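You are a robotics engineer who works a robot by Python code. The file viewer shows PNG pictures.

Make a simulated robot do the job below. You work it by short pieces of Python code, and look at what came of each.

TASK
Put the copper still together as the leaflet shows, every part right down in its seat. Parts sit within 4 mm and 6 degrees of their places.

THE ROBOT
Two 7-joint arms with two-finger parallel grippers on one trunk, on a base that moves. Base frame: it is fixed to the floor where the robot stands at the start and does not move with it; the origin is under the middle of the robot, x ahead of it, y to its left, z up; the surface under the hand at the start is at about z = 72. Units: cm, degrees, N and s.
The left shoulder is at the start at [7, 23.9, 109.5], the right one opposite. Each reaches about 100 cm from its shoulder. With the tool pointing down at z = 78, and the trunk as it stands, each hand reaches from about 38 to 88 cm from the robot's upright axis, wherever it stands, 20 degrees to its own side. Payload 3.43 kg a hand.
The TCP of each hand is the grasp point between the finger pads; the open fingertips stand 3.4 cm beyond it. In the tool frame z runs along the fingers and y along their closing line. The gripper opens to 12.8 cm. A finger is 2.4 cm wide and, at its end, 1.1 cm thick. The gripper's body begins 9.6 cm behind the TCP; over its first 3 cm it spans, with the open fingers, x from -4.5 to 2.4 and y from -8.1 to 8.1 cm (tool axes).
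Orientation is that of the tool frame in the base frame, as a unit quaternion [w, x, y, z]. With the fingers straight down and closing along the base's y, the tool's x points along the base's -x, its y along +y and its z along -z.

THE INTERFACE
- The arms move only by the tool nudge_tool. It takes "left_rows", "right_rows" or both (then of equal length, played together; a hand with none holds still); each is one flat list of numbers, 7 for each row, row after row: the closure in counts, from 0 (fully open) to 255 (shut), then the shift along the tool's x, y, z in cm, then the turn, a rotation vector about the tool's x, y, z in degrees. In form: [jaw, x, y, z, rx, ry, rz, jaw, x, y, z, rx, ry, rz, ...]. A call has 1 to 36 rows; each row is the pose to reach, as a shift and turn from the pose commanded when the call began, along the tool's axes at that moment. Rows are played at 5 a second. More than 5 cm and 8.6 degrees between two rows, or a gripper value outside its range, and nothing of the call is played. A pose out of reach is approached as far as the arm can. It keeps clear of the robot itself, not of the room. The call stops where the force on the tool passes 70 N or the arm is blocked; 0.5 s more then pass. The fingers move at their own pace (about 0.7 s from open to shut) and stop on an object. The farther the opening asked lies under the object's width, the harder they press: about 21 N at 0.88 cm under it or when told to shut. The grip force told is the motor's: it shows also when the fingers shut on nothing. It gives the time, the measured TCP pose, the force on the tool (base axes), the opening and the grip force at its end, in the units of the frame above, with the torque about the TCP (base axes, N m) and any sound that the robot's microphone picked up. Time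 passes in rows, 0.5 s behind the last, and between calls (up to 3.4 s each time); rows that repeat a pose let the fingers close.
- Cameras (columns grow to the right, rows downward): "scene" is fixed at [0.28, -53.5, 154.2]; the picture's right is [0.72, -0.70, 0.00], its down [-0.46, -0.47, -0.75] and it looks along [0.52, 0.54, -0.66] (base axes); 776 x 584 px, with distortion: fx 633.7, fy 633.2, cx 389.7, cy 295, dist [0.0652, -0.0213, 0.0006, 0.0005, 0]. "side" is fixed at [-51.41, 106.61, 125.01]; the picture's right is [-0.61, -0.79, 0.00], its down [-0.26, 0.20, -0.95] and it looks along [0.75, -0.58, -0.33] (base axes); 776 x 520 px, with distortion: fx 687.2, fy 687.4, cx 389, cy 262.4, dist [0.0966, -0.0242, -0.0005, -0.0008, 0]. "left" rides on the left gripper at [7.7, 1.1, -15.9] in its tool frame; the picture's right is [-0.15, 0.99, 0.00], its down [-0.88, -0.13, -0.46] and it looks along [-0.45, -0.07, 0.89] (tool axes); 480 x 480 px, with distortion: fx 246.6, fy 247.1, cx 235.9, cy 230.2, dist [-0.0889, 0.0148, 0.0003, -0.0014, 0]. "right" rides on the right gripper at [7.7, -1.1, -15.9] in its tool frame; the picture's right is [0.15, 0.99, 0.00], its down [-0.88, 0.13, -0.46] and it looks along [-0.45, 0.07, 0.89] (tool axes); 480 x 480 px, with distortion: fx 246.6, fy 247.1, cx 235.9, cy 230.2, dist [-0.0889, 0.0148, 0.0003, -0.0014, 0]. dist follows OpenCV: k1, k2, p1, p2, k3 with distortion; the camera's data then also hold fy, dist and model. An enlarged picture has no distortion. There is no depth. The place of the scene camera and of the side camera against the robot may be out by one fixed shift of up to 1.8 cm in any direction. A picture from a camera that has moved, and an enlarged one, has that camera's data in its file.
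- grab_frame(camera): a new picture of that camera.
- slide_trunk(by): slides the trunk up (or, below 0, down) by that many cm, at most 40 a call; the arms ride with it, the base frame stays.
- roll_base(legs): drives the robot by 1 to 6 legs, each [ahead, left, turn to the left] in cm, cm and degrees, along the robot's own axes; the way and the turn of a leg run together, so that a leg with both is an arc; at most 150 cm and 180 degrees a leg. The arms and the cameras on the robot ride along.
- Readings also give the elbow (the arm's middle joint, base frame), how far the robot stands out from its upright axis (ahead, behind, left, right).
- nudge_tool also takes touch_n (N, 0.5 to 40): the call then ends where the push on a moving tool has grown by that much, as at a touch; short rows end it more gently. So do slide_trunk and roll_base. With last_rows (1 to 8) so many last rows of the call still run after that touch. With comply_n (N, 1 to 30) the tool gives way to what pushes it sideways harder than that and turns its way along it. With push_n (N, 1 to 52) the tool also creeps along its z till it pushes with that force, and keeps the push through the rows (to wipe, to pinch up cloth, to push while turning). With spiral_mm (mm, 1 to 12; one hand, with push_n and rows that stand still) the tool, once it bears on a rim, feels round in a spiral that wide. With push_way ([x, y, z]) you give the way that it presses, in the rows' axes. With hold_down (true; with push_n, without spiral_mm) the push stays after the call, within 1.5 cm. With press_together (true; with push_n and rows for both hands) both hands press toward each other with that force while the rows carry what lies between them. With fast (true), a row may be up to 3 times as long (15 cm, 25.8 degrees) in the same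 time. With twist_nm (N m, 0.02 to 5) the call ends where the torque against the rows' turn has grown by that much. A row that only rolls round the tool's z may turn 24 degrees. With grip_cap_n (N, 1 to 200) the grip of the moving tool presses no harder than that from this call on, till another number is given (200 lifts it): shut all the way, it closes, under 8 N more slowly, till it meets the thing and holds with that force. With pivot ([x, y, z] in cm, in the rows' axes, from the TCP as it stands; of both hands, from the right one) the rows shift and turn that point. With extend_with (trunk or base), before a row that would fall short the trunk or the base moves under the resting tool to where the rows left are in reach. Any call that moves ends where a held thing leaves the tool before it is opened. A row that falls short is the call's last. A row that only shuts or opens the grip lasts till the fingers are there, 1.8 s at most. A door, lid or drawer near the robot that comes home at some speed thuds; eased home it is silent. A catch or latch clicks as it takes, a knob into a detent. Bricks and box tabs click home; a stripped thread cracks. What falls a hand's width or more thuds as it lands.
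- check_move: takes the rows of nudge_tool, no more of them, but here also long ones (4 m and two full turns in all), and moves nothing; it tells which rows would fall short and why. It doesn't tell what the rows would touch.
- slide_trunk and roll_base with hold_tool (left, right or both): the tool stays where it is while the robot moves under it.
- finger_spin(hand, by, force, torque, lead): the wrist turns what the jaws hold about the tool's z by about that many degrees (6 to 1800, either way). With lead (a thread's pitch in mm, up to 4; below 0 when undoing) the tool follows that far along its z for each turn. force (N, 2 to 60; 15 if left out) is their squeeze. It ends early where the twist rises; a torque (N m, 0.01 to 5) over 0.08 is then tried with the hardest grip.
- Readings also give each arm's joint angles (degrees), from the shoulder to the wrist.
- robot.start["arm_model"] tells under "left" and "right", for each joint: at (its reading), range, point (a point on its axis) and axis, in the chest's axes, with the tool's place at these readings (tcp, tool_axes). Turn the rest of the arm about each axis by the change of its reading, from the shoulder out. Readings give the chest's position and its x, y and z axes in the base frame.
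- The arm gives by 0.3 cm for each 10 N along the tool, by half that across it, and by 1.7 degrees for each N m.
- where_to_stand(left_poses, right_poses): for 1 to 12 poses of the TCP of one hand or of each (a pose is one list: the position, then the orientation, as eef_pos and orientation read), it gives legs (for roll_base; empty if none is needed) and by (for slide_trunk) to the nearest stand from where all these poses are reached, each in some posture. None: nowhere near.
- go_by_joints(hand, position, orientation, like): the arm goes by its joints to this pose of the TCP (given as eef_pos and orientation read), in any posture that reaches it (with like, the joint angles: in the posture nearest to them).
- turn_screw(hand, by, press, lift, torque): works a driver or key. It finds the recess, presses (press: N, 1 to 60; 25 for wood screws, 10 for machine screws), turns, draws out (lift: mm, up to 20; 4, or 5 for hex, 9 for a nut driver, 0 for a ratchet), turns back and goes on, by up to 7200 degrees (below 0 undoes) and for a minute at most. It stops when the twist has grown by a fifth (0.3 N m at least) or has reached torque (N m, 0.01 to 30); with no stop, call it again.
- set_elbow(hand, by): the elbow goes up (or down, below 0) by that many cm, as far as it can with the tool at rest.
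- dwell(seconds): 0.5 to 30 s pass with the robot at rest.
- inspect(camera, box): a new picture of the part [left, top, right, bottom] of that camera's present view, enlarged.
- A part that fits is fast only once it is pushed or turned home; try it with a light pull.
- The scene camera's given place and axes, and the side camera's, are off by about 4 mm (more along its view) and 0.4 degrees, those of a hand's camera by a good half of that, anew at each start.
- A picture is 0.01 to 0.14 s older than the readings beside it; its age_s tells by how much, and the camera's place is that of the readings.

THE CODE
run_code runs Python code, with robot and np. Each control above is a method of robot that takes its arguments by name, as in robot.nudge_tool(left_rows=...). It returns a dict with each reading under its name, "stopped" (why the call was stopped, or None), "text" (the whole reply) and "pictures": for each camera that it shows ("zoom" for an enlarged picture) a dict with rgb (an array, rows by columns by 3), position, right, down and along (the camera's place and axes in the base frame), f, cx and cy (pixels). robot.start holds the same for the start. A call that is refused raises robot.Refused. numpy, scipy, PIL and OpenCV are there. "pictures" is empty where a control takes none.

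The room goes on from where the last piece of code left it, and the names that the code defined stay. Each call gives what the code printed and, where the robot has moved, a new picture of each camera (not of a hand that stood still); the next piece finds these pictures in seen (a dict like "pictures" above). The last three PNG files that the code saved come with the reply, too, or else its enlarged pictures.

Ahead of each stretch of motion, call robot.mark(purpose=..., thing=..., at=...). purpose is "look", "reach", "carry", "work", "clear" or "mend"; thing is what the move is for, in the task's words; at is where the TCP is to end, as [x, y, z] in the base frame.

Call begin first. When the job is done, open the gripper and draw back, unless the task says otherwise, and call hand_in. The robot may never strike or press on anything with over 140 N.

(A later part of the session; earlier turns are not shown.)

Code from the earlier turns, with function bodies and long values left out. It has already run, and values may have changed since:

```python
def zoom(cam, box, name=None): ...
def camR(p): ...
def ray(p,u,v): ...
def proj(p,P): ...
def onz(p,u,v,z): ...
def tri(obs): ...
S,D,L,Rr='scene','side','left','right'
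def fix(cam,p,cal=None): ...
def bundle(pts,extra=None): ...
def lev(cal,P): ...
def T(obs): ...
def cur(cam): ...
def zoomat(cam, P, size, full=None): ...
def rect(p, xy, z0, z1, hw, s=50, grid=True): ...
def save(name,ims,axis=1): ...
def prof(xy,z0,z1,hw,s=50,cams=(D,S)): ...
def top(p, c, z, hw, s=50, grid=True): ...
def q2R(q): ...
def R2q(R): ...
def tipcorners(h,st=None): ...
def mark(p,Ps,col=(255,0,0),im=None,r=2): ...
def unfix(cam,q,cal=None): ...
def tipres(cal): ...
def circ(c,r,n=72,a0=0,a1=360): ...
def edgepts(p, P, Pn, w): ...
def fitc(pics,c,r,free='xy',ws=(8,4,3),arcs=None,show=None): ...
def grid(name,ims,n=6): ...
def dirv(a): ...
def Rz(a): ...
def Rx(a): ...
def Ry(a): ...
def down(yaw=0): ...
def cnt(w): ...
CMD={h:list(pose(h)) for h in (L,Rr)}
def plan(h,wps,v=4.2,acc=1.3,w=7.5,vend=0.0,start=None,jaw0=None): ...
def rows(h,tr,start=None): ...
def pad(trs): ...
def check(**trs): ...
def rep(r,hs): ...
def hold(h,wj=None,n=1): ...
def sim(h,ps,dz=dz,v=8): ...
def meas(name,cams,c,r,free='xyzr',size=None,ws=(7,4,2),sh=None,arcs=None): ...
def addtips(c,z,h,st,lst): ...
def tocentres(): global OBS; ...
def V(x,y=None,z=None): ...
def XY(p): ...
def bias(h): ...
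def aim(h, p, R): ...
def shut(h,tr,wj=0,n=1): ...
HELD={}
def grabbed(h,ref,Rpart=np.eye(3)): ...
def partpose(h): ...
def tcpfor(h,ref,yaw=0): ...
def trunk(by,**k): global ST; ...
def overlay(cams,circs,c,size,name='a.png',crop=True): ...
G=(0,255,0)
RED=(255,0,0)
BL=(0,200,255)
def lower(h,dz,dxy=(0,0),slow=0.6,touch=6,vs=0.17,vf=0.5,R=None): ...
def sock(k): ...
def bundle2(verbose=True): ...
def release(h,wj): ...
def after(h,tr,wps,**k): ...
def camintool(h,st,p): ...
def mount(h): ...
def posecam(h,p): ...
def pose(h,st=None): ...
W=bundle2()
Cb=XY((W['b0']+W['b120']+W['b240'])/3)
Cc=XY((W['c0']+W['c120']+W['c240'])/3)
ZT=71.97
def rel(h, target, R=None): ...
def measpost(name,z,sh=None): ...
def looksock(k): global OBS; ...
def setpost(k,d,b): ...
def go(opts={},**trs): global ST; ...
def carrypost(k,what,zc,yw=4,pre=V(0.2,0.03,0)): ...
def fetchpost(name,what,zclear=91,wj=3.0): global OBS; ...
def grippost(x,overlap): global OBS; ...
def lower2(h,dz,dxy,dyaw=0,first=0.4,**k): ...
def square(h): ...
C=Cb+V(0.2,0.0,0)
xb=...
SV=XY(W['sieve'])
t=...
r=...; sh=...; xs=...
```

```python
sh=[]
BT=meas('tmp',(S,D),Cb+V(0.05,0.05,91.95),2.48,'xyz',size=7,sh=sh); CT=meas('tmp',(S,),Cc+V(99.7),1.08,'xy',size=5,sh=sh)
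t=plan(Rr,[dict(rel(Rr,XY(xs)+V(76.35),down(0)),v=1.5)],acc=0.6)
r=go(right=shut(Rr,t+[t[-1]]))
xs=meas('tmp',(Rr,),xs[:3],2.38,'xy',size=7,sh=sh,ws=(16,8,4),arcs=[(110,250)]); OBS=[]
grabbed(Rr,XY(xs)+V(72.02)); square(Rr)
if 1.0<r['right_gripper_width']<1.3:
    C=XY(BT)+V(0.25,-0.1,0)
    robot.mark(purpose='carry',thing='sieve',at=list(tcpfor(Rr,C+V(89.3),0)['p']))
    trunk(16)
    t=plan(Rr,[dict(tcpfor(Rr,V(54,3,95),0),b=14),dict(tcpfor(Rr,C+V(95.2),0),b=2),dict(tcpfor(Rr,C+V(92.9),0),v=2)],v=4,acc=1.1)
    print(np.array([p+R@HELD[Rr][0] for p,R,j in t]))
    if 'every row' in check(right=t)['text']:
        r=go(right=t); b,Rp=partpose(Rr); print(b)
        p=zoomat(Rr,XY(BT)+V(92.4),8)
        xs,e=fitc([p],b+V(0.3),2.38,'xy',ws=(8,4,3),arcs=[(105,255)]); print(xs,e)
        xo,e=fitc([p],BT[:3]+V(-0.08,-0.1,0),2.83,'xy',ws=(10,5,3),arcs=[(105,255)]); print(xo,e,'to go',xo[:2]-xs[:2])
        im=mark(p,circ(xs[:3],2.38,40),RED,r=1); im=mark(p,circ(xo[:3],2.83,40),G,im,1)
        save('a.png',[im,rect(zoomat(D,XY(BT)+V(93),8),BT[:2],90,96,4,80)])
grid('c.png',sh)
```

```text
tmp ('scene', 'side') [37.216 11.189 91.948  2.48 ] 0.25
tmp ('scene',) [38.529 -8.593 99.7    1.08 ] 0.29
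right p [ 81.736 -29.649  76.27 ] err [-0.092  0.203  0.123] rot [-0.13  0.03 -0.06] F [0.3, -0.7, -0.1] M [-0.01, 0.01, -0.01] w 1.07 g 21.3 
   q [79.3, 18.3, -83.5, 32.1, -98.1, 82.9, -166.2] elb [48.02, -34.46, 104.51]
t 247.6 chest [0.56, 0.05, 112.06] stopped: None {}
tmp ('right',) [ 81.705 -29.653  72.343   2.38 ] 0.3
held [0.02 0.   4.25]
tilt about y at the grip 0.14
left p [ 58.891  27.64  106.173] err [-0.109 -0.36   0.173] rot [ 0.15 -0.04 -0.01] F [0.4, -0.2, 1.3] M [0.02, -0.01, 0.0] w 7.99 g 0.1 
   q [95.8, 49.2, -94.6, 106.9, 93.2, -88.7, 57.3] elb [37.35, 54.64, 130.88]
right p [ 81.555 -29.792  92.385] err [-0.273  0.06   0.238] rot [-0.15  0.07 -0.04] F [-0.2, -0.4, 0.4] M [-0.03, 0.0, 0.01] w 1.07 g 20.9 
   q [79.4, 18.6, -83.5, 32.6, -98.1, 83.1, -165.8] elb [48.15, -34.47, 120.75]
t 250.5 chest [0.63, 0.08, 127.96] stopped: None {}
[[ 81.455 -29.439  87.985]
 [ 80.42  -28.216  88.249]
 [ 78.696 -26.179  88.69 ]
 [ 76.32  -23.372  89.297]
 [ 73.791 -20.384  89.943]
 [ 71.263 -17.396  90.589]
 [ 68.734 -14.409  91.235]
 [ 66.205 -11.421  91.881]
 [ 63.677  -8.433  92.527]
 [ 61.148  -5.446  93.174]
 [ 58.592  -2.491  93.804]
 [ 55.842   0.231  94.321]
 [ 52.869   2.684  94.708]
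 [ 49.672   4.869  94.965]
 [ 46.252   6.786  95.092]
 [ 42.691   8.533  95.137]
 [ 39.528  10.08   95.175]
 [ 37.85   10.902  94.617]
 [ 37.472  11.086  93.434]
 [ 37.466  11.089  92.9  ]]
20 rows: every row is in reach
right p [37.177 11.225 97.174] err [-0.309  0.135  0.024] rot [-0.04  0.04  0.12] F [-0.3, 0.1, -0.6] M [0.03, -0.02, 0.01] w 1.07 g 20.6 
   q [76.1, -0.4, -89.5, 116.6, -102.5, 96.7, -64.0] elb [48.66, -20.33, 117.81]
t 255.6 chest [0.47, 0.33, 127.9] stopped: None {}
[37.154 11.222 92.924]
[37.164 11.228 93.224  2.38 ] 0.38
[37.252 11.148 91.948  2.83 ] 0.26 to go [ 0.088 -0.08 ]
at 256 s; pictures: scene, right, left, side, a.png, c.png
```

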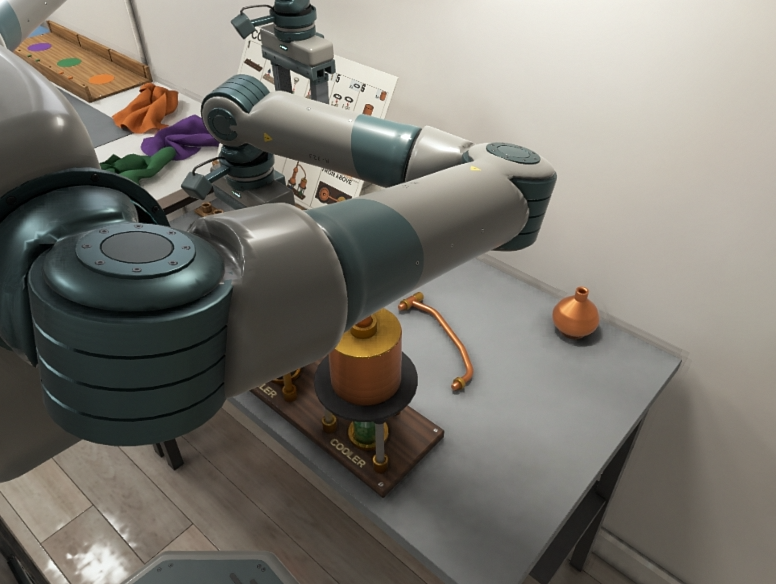

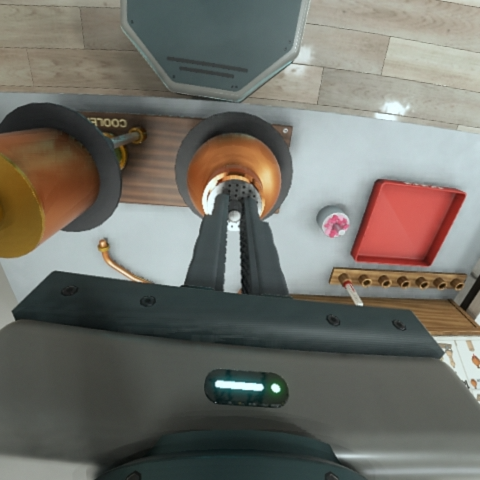

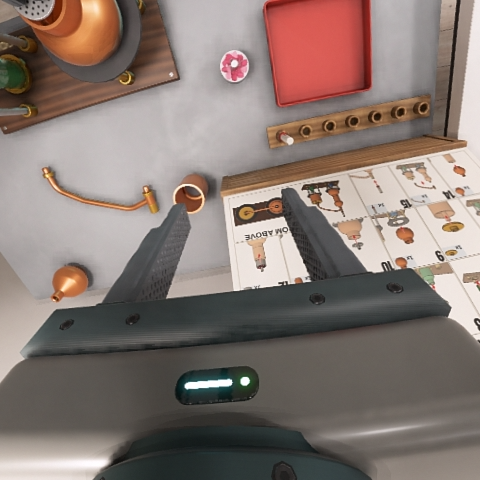

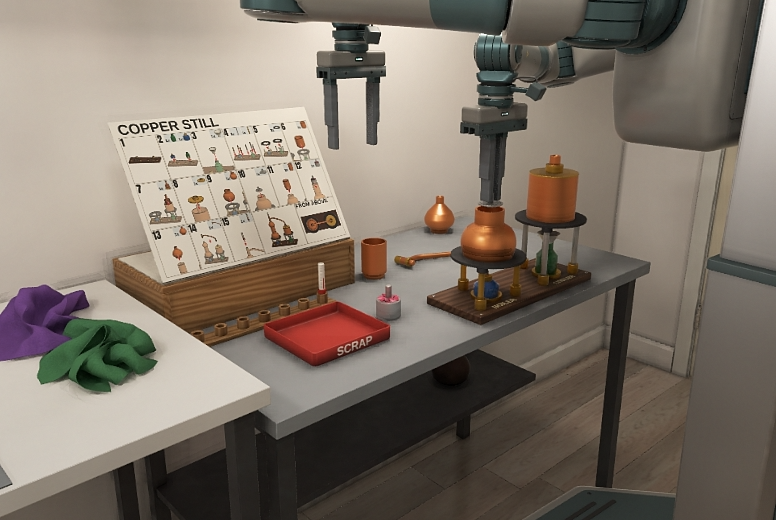

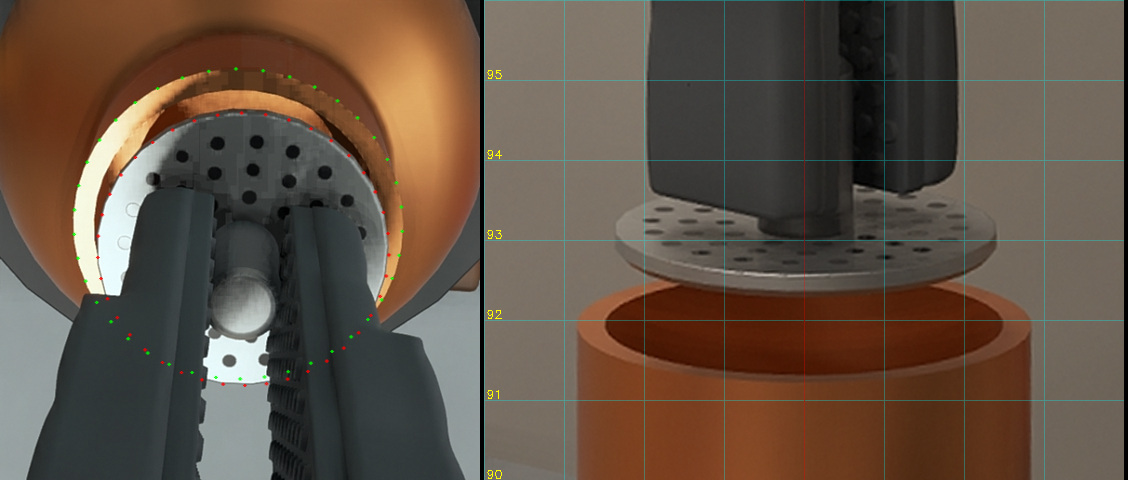

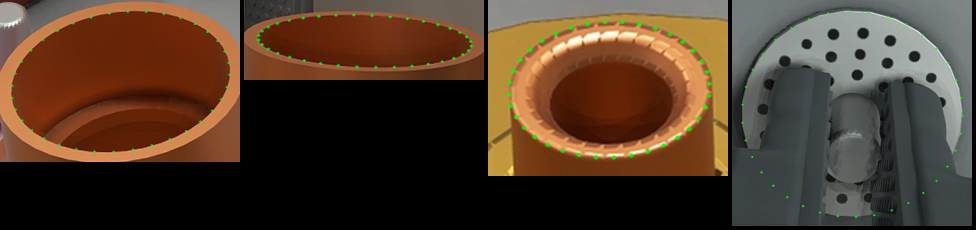

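```python
p0=CMD[Rr][0]; dd=V(0.06,-0.06,0); dz=92.72-89.3
t=plan(Rr,[dict(p=p0+dd+V(-0.35),v=0.25,b=0.15),dict(p=p0+dd+V(-1.3),v=0.22,b=0.01),dict(p=p0+dd+V(-dz+0.5),v=0.4,b=0.01),dict(p=p0+dd+V(-dz-0.35),v=0.17)],acc=0.4,vend=0.12)
r=go(dict(touch_n=5),right=t); print(partpose(Rr)[0])
save('a.png',[zoomat(Rr,XY(BT)+V(91),8)['rgb'],rect(zoomat(D,XY(BT)+V(92),8),BT[:2],89,95,4,80)])
```

```text
right p [37.144 11.041 93.637] err [-0.401  0.011  0.257] rot [-0.15  0.15  0.16] F [-0.4, -0.5, 4.3] M [-0.03, 0.08, 0.01] w 1.07 g 20.8 
   q [73.4, 0.2, -92.8, 115.3, -106.4, 94.5, -65.3] elb [47.89, -20.59, 115.55]
t 259.1 chest [0.44, 0.32, 127.92] stopped: None {}
[37.113 11.03  89.387]
at 259 s; pictures: scene, right, side, a.png
```

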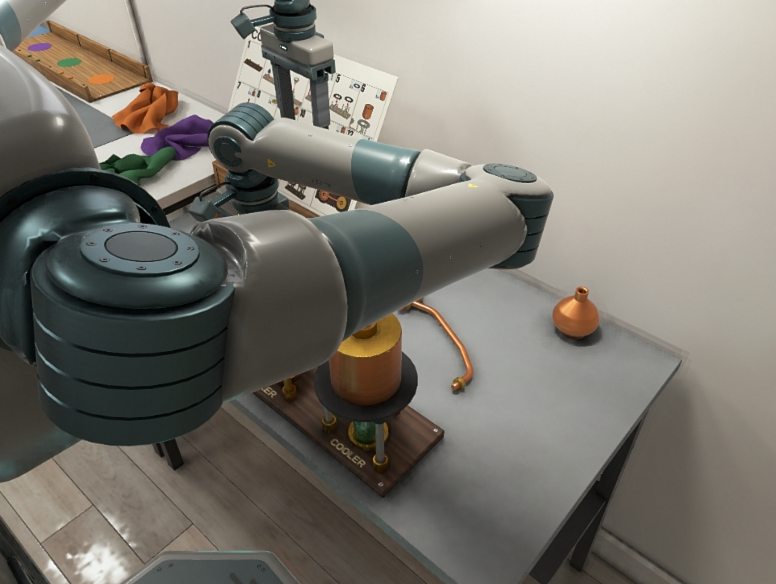

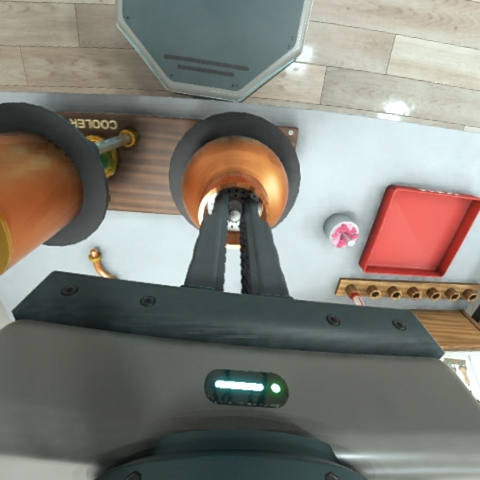

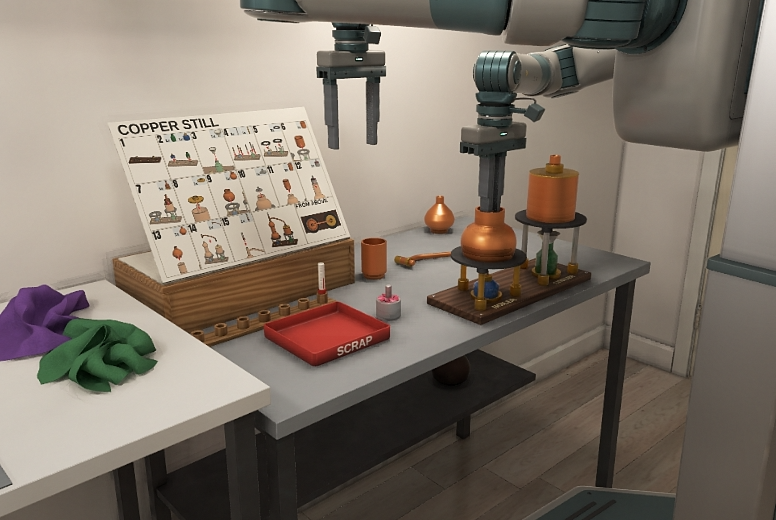

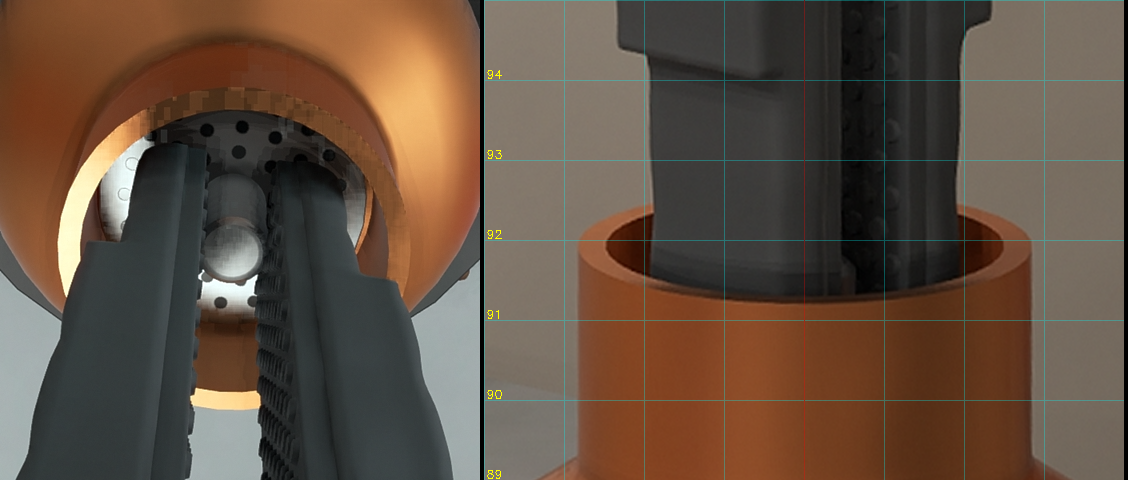

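```python
HE=XY(W['helmet']); CO=XY(W['col'])
print(meas('tmp',(S,),W['helmet'],1.09,'xy',size=5)[:2]-HE[:2], meas('tmp',(D,),W['col'],2.48,'xy',size=7)[:2]-CO[:2]); OBS=[]
p0=CMD[Rr][0]
tr=after(Rr,release(Rr,1.8),[dict(p=p0+V(2.5),v=1.2,b=0.01),dict(p=p0+V(7),b=3),dict(p=V(55,2,101),j=4.6,b=12),dict(p=HE+V(0.1,0,100.5))])
tl=plan(L,[dict(p=CO+V(-0.5,0.5,92),R=down(50),b=5),dict(p=CO+V(0.15,0,85),v=2)],v=3)
tl=hold(L,n=max(0,len(tr)-len(tl))+4)+tl
if 'every row' in check(left=tl,right=tr)['text']:
    robot.mark(purpose='reach',thing='column',at=list(CO+V(80.6)))
    r=go(left=tl,right=tr); sh=[]
    xc=meas('tmp',(L,),W['col'],2.48,'xy',size=7,sh=sh,ws=(16,8,4)); OBS=[]
    p=zoomat(L,CO+V(77),10); im=p['rgb'].copy()
    for zz,col in ((74.0,RED),(73.5,BL)): im=mark(p,circ(XY(xc)+V(zz),2.48,40),col,im,1)
    save('a.png',[im,zoomat(D,XY(BT)+V(91),8)['rgb']])
```

```text
tmp ('scene',) [ 82.444 -17.045  81.825   1.09 ] 0.27
tmp ('side',) [64.752 18.529 80.205  2.48 ] 0.24
[ 0.013 -0.024] [-0.01   0.005]
24 rows: every row is in reach
left p [64.722 18.248 85.365] err [-0.19  -0.276  0.365] rot [ 0.21  0.04 -0.33] F [0.2, -0.2, 0.2] M [-0.01, -0.01, -0.03] w 7.99 g 0.1 
   q [77.9, 31.6, -99.6, 86.9, 79.8, -73.8, 107.4] elb [44.33, 43.63, 119.2]
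right p [ 82.268 -16.643 100.605] err [-0.263  0.379  0.105] rot [-0.1   0.25  0.11] F [0.3, 0.1, 0.5] M [-0.01, -0.02, 0.01] w 4.69 g 0.0 
   q [86.0, 9.0, -84.2, 33.1, -96.6, 89.4, -156.2] elb [49.89, -27.43, 125.28]
t 266.0 chest [0.72, 0.01, 127.89] stopped: None {}
tmp ('left',) [64.723 18.458 80.205  2.48 ] 0.26
at 266 s; pictures: scene, right, left, side, a.png
```

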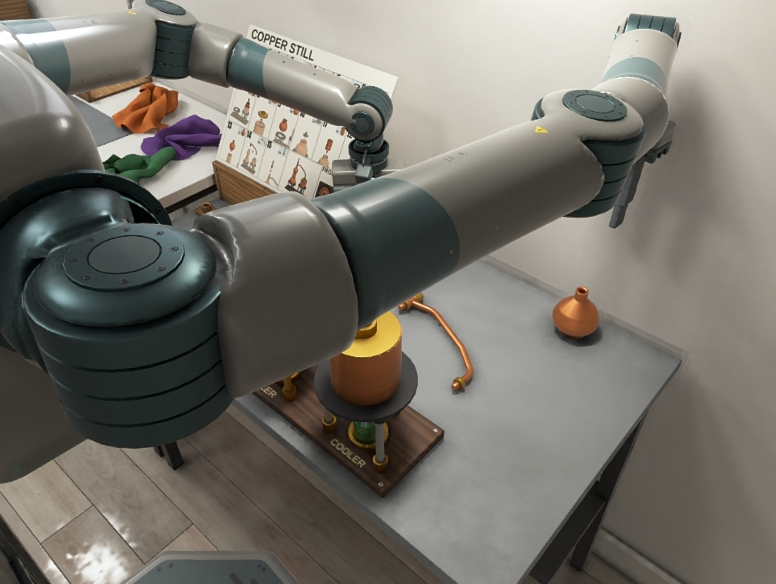

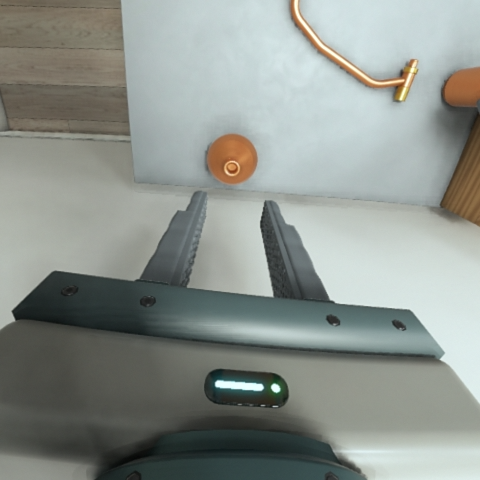

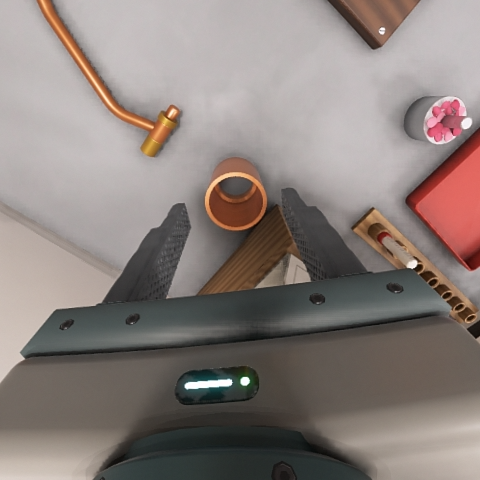

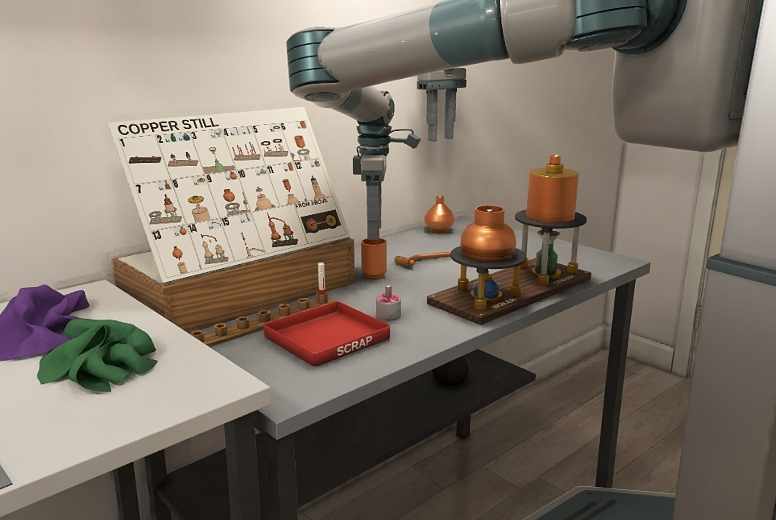

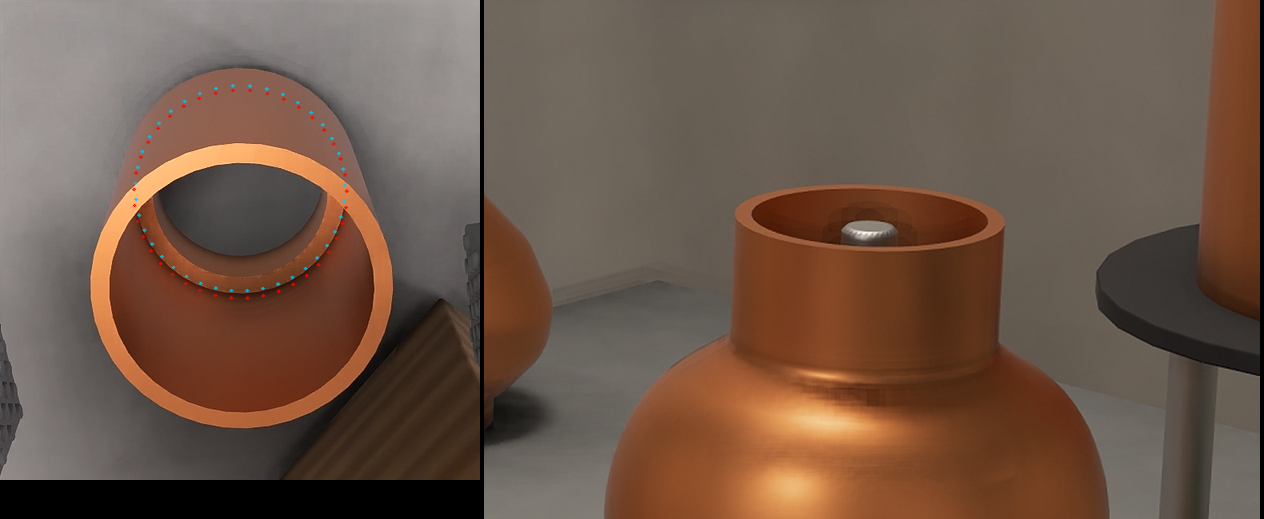

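```python
t=plan(L,[dict(rel(L,XY(xc)+V(80.6),down(50)),v=1.8)],acc=0.6)
r=go(left=shut(L,t+[t[-1]])); sh=[]
xc=meas('tmp',(L,),xc[:3],2.48,'xy',size=7,sh=sh,ws=(16,8,4)); OBS=[]
grabbed(L,XY(xc)+V(72.0)); square(L)
C=XY(BT)+V(0.2,0.1,0)
t=plan(L,[dict(p=CMD[L][0]+V(-1,-0.5,11),b=7),dict(tcpfor(L,V(48,14,95.2),15),b=8),dict(tcpfor(L,C+V(95.2),0),b=2),dict(tcpfor(L,C+V(92.9),0),v=2)],v=4,acc=1.1)
print(np.array([p+R@HELD[L][0] for p,R,j in t]))
if 5.4<r['left_gripper_width']<5.8 and 'every row' in check(left=t)['text']:
    robot.mark(purpose='carry',thing='column',at=list(tcpfor(L,C+V(90.75),0)['p']))
    r=go(left=t); b,Rp=partpose(L); print(b)
    xc=meas('tmp',(L,),b+Rp[:,2]*8.2,2.48,'xy',size=7,sh=sh,ws=(16,8,4)); OBS=[]
    p=zoomat(L,XY(BT)+V(-1,0,92.4),8)
    xo,e=fitc([p],BT[:3]+V(-0.1,-0.05,0),2.83,'xy',ws=(10,5,3),arcs=[(125,235)]); print(xo,e,'to go',xo[:2]-b[:2])
    im=mark(p,circ(b+Rp[:,2]*1.2,2.83,40),RED,r=1); im=mark(p,circ(xo[:3],2.83,40),G,im,1)
    save('a.png',[im,rect(zoomat(D,XY(BT)+V(94),9),BT[:2],90,98,4,80)])
grid('c.png',sh)
```

```text
left p [64.563 18.499 80.507] err [-0.35  -0.235  0.272] rot [ 0.02  0.1  -0.04] F [1.0, 0.1, 0.4] M [0.02, -0.02, 0.01] w 5.61 g 20.6 
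   q [74.4, 30.5, -101.0, 83.0, 78.1, -69.6, 106.2] elb [44.43, 42.76, 116.58]
t 268.6 chest [0.69, 0.07, 127.7] stopped: None {}
tmp ('left',) [64.483 18.452 80.205  2.48 ] 0.71
held [0.059 0.043 8.508]
tilt about y at the grip 0.18
[[64.832 18.632 72.273]
 [64.683 18.557 73.911]
 [64.416 18.429 76.629]
 [63.568 18.141 80.088]
 [61.916 17.663 83.324]
 [59.487 17.007 86.114]
 [56.453 16.211 88.558]
 [53.375 15.406 90.975]
 [50.243 14.588 93.223]
 [46.842 13.707 94.65 ]
 [43.152 12.759 95.194]
 [39.698 11.874 95.2  ]
 [37.842 11.399 94.636]
 [37.423 11.291 93.441]
 [37.416 11.289 92.9  ]]
15 rows: every row is in reach
left p [ 37.243  11.143 101.628] err [-0.232 -0.147  0.22 ] rot [-0.    0.17 -0.04] F [0.5, -0.5, -1.6] M [0.01, 0.01, 0.02] w 5.61 g 21.2 
   q [91.4, 31.8, -96.2, 141.8, 86.3, -85.7, 109.9] elb [45.36, 43.9, 128.21]
t 272.1 chest [0.69, 0.0, 127.71] stopped: None {}
[37.159 11.143 93.12 ]
tmp ('left',) [ 37.15  11.18 101.32   2.48] 0.62
[37.176 11.228 91.948  2.83 ] 0.27 to go [0.017 0.085]
at 272 s; pictures: scene, left, side, a.png, c.png
```

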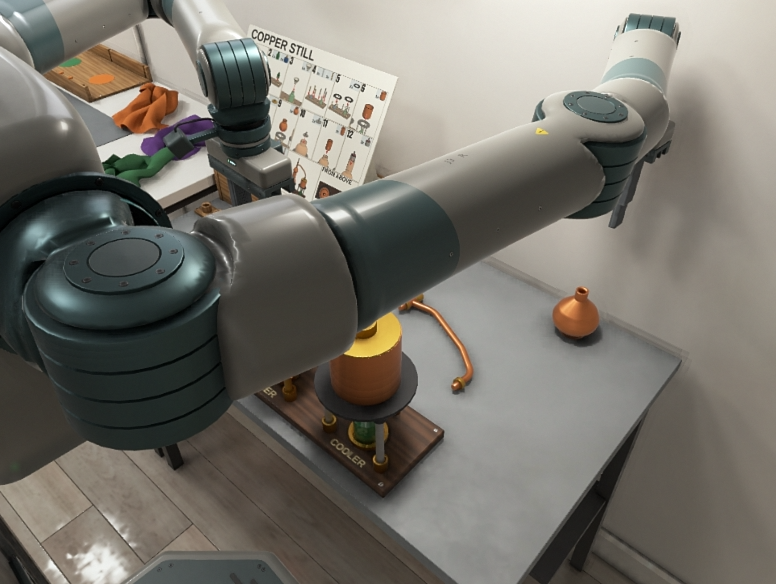

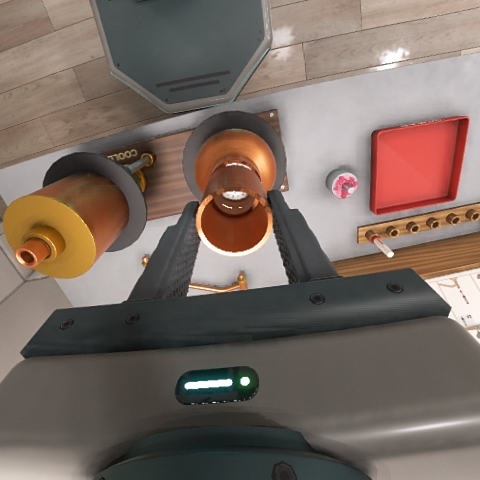

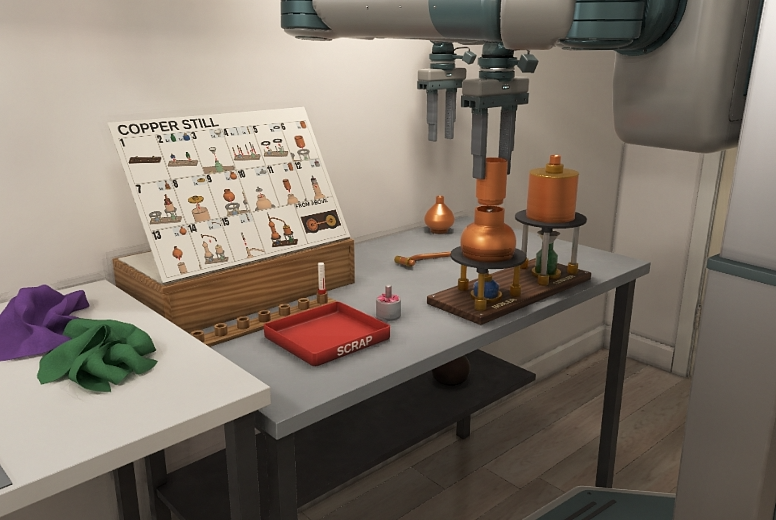

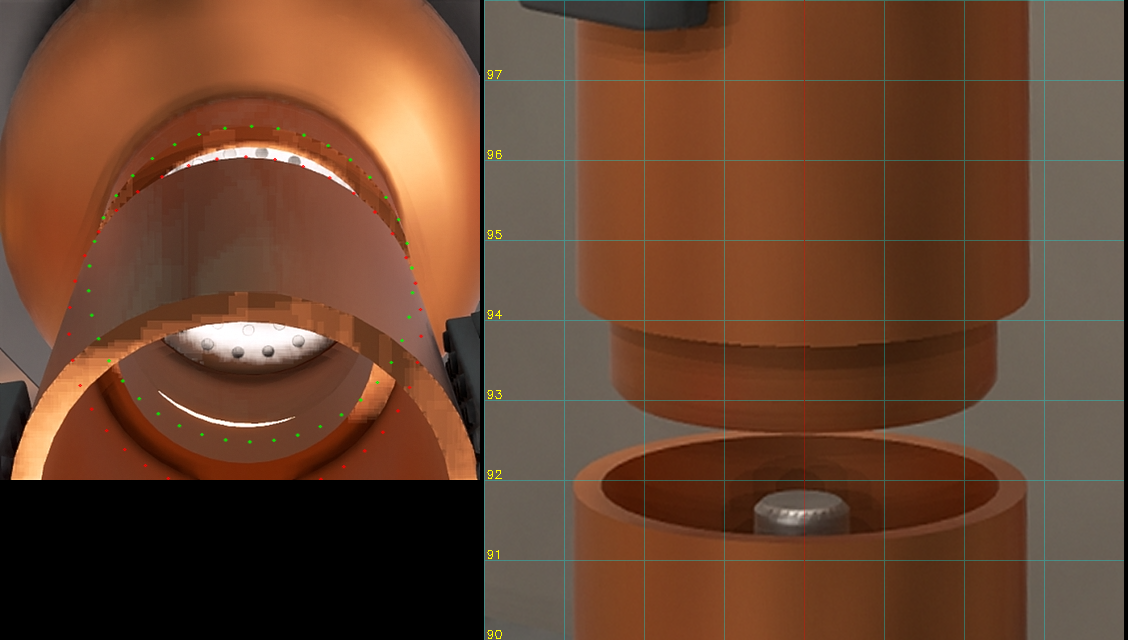

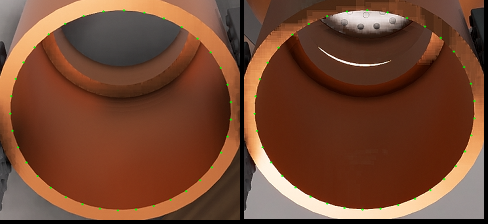

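```python
r=lower(L,2.35+0.3,(0.02,0.04),touch=8)
save('a.png',rect(zoomat(D,XY(BT)+V(95),12),BT[:2],89,101,4,60))
BA=XY(W['basket']); print(meas('tmp',(D,),W['basket'],2.36,'xy',size=7)[:2]-BA[:2]); OBS=[]
```

```text
left p [37.176 11.176 99.342] err [-0.319 -0.153  0.   ] rot [0.09 0.12 0.  ] F [1.1, 1.0, -0.2] M [0.0, 0.01, -0.01] w 5.61 g 20.8 
   q [88.6, 31.8, -98.2, 141.3, 82.2, -85.5, 109.8] elb [44.94, 43.81, 126.32]
t 274.7 chest [0.69, -0.01, 127.69] stopped: stopped in row 9 (left hand): the force on the tool changed by as much as was asked; the commanded pose now lies on the row's line, as far along as the tool got {}
part at [37.099 11.19  90.835]
tmp ('side',) [44.784 30.023 75.597  2.36 ] 0.64
[-0.063  0.071]
at 275 s; pictures: scene, left, side, a.png
```

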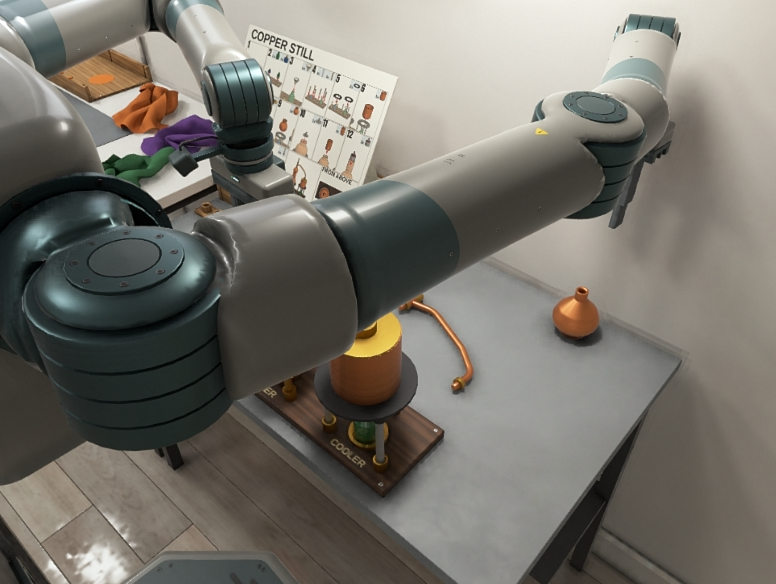

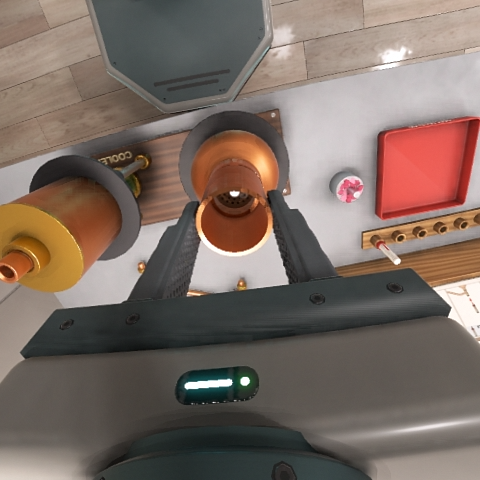

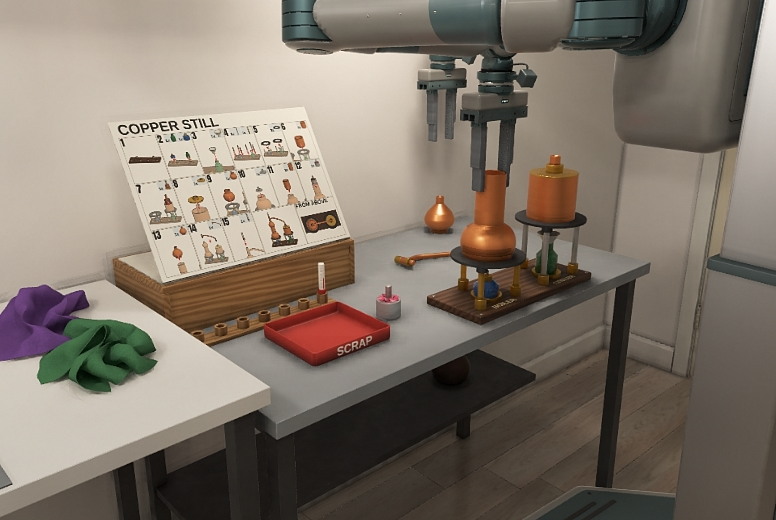

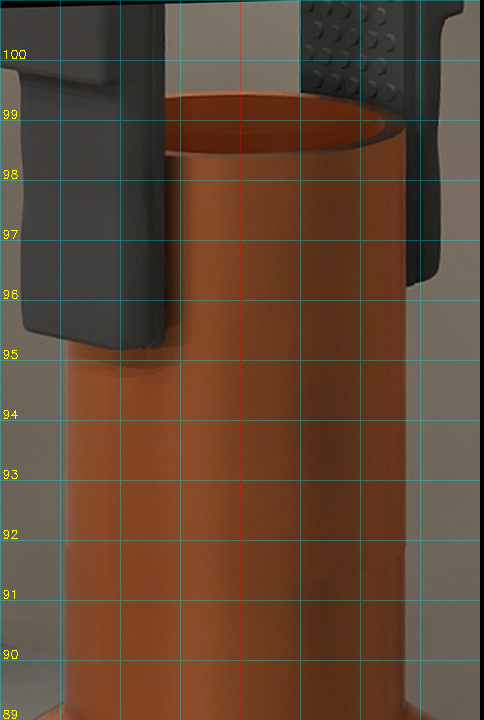

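```python
t=after(L,release(L,7.6),[dict(p=XY(CMD[L][0])+V(105),b=2.0),dict(p=V(45,25,103),j=3.2,b=6),dict(p=BA+V(0.3,0,90),b=4),dict(p=BA+V(0.2,0.1,83),v=2.5)])
if 'every row' in check(left=t)['text']:
    robot.mark(purpose='reach',thing='petal basket',at=list(BA+V(80.25)))
    r=go(left=t); sh=[]
    xb=meas('tmp',(L,),W['basket'],2.38,'xy',size=7,sh=sh,ws=(16,8,4),arcs=[(100,260)])
    xs=meas('tmp',(L,),BA+V(78.23),0.6,'xy',size=4,sh=sh,ws=(25,10,4))
    CTOP=meas('tmp',(D,),XY(BT)+V(98.93),2.48,'xy',size=7,sh=sh); OBS=[]; grid('c.png',sh)
```

```text
16 rows: every row is in reach
left p [44.744 30.046 83.063] err [-0.303 -0.006  0.063] rot [ 0.24  0.02 -0.  ] F [1.2, -0.3, -0.2] M [-0.01, -0.03, -0.03] w 3.21 g 0.1 
   q [73.1, 57.5, -106.0, 122.6, 64.4, -70.5, 70.9] elb [31.39, 58.61, 119.58]
t 278.6 chest [0.55, 0.18, 127.83] stopped: None {}
tmp ('left',) [44.781 30.001 75.597  2.38 ] 0.5
tmp ('left',) [44.623 29.903 78.23   0.6  ] 1.12
tmp ('side',) [37.297 11.197 98.93   2.48 ] 0.24
at 279 s; pictures: scene, left, side, c.png
```

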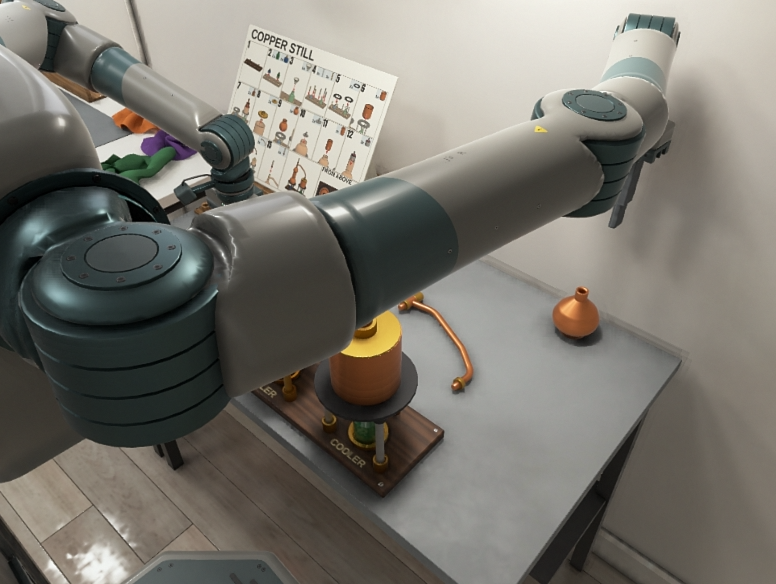

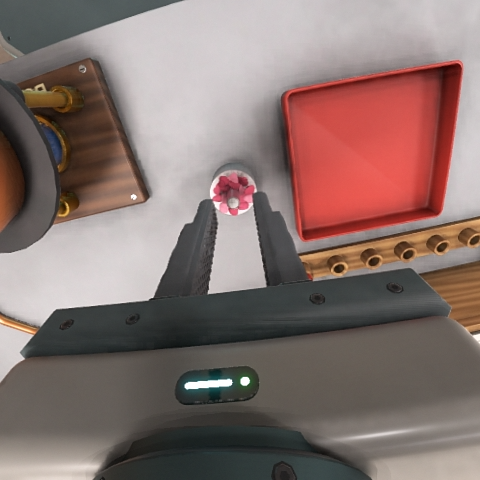

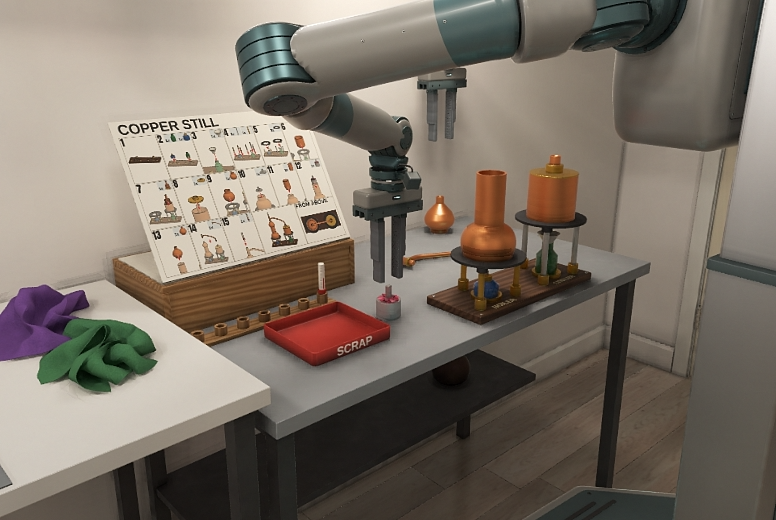

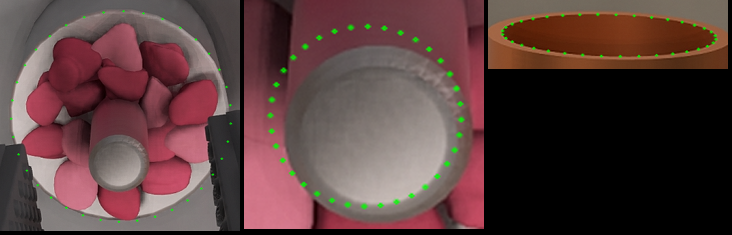

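```python
t=plan(L,[dict(rel(L,XY(xb)+V(80.25),down(0)),v=1.5)],acc=0.6)
r=go(left=shut(L,t+[t[-1]])); sh=[]
xb=meas('tmp',(L,),xb[:3],2.38,'xy',size=7,sh=sh,ws=(12,6,3),arcs=[(115,245)]); OBS=[]
grabbed(L,XY(xb)+V(72.0)); square(L)
C=XY(BT)+V(0.22,0.15,0)
t=plan(L,[dict(tcpfor(L,XY(xb)+V(0.3,0,80),0),b=5),dict(tcpfor(L,V(43,23,102),0),b=6),dict(tcpfor(L,C+V(102.2),0),b=2),dict(tcpfor(L,C+V(99.8),0),v=2)],v=3.8,acc=1.0)
print(np.array([p+R@HELD[L][0] for p,R,j in t]))
if 1.0<r['left_gripper_width']<1.3 and 'every row' in check(left=t)['text']:
    robot.mark(purpose='carry',thing='petal basket',at=list(tcpfor(L,C+V(92.4),0)['p']))
    r=go(left=t); b,Rp=partpose(L); print(b)
    p=zoomat(L,XY(BT)+V(-0.5,0,100.5),8)
    xs,e=fitc([p],b+Rp[:,2]*3.58,2.38,'xy',ws=(8,4,3),arcs=[(115,245)]); print(xs,e)
    xo,e=fitc([p],XY(BT)+V(-0.03,0.03,98.95),2.83,'xy',ws=(10,5,3),arcs=[(115,245)]); print(xo,e,'to go',xo[:2]-xs[:2],xo[:2]-b[:2])
    im=mark(p,circ(xs[:3],2.38,40),RED,r=1); im=mark(p,circ(b,2.38,40),BL,im,1); im=mark(p,circ(xo[:3],2.83,40),G,im,1)
    save('a.png',[im,rect(zoomat(D,XY(BT)+V(101),9),BT[:2],97,105,4,80)])
grid('c.png',sh)
```

```text
left p [44.917 29.926 80.168] err [-0.168 -0.081 -0.02 ] rot [ 0.19 -0.25  0.08] F [-0.6, 0.1, 0.5] M [-0.02, 0.0, 0.01] w 1.06 g 20.7 
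   q [70.0, 56.4, -106.4, 119.9, 61.7, -67.9, 70.7] elb [31.53, 57.8, 118.11]
t 280.6 chest [0.54, 0.2, 127.83] stopped: None {}
tmp ('left',) [44.852 29.994 75.597  2.38 ] 0.52
held [0.103 0.075 8.167]
tilt about y at the grip -0.27
[[ 44.994  29.974  72.47 ]
 [ 45.022  29.978  73.82 ]
 [ 45.063  29.966  76.067]
 [ 45.035  29.721  79.174]
 [ 44.863  29.07   82.668]
 [ 44.556  28.054  86.101]
 [ 44.221  26.967  89.522]
 [ 43.886  25.879  92.943]
 [ 43.551  24.792  96.363]
 [ 43.028  23.368  99.262]
 [ 42.138  21.294 101.15 ]
 [ 40.883  18.569 102.026]
 [ 39.357  15.366 102.131]
 [ 38.095  12.722 102.145]
 [ 37.541  11.561 101.351]
 [ 37.436  11.34  100.25 ]
 [ 37.436  11.339  99.8  ]]
17 rows: every row is in reach
left p [ 37.248  11.194 107.995] err [-0.291 -0.145  0.028] rot [ 0.21  0.08 -0.03] F [0.1, 0.3, -0.8] M [0.05, 0.02, -0.02] w 1.05 g 21.0 
   q [99.5, 32.1, -91.8, 141.6, 97.4, -86.1, 109.0] elb [44.53, 43.83, 134.06]
t 284.4 chest [0.54, 0.06, 127.67] stopped: None {}
[37.134 11.225 99.829]
[ 37.177  11.279 103.408   2.38 ] 0.43
[37.221 11.197 98.95   2.83 ] 0.25 to go [ 0.044 -0.081] [ 0.087 -0.027]
at 284 s; pictures: scene, left, side, a.png, c.png
```

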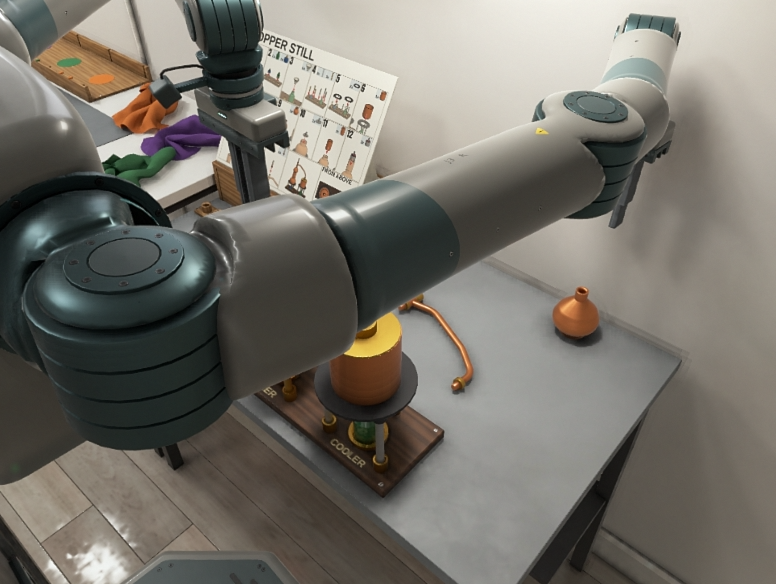

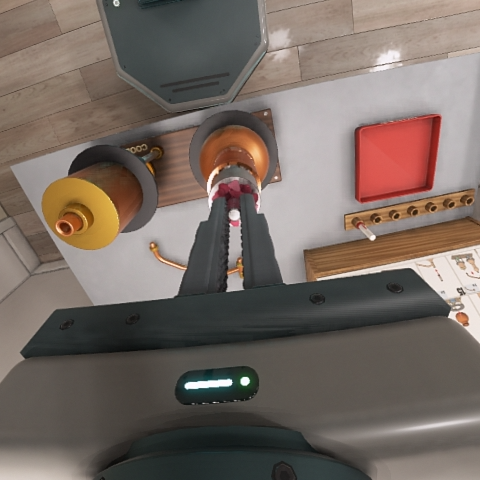

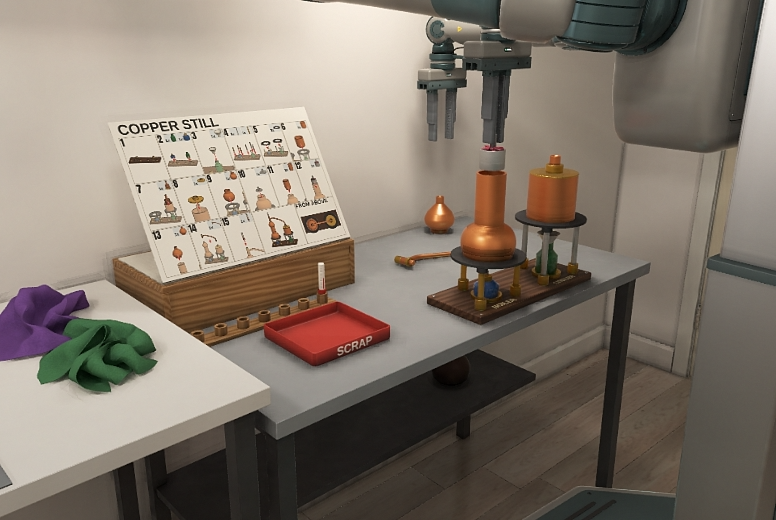

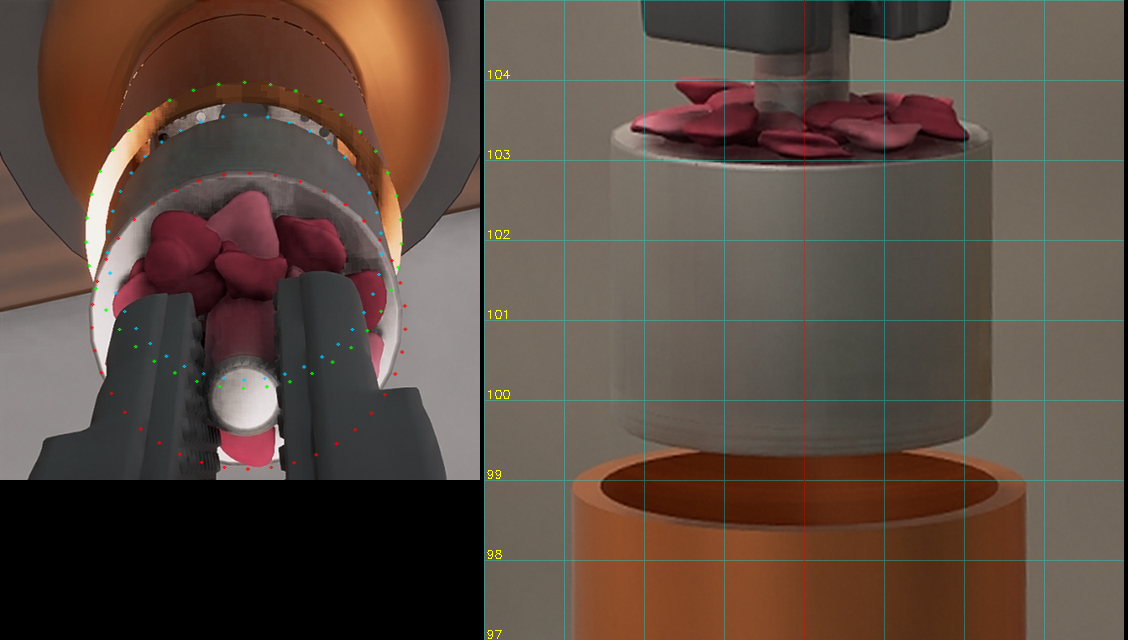

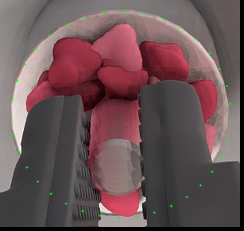

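```python
p0=CMD[L][0]; dd=V(0.06,-0.02,0); dz=99.75-92.38
t=plan(L,[dict(p=p0+dd+V(-0.35),v=0.25,b=0.15),dict(p=p0+dd+V(-1.4),v=0.25,b=0.01),dict(p=p0+dd+V(-dz+0.6),v=0.5,b=0.01),dict(p=p0+dd+V(-dz-0.4),v=0.17)],acc=0.4,vend=0.12); print(len(t))
r=go(dict(touch_n=6),left=t); print(partpose(L)[0])
save('a.png',[zoomat(L,XY(BT)+V(98),8)['rgb'],rect(zoomat(D,XY(BT)+V(97),13),BT[:2],90,102,4,50)])
```

```text
23
left p [ 37.299  11.16  100.666] err [-0.3   -0.159  0.   ] rot [0.18 0.01 0.01] F [0.2, 0.1, -0.1] M [0.03, 0.01, 0.03] w 1.05 g 21.1 
   q [91.0, 31.6, -98.1, 141.5, 84.4, -85.0, 110.0] elb [45.29, 43.63, 128.01]
t 289.6 chest [0.56, 0.06, 127.65] stopped: stopped in row 23 (left hand): the force on the tool changed by as much as was asked; the commanded pose now lies on the row's line, as far along as the tool got {}
[37.195 11.186 92.499]
at 290 s; pictures: scene, left, side, a.png
```

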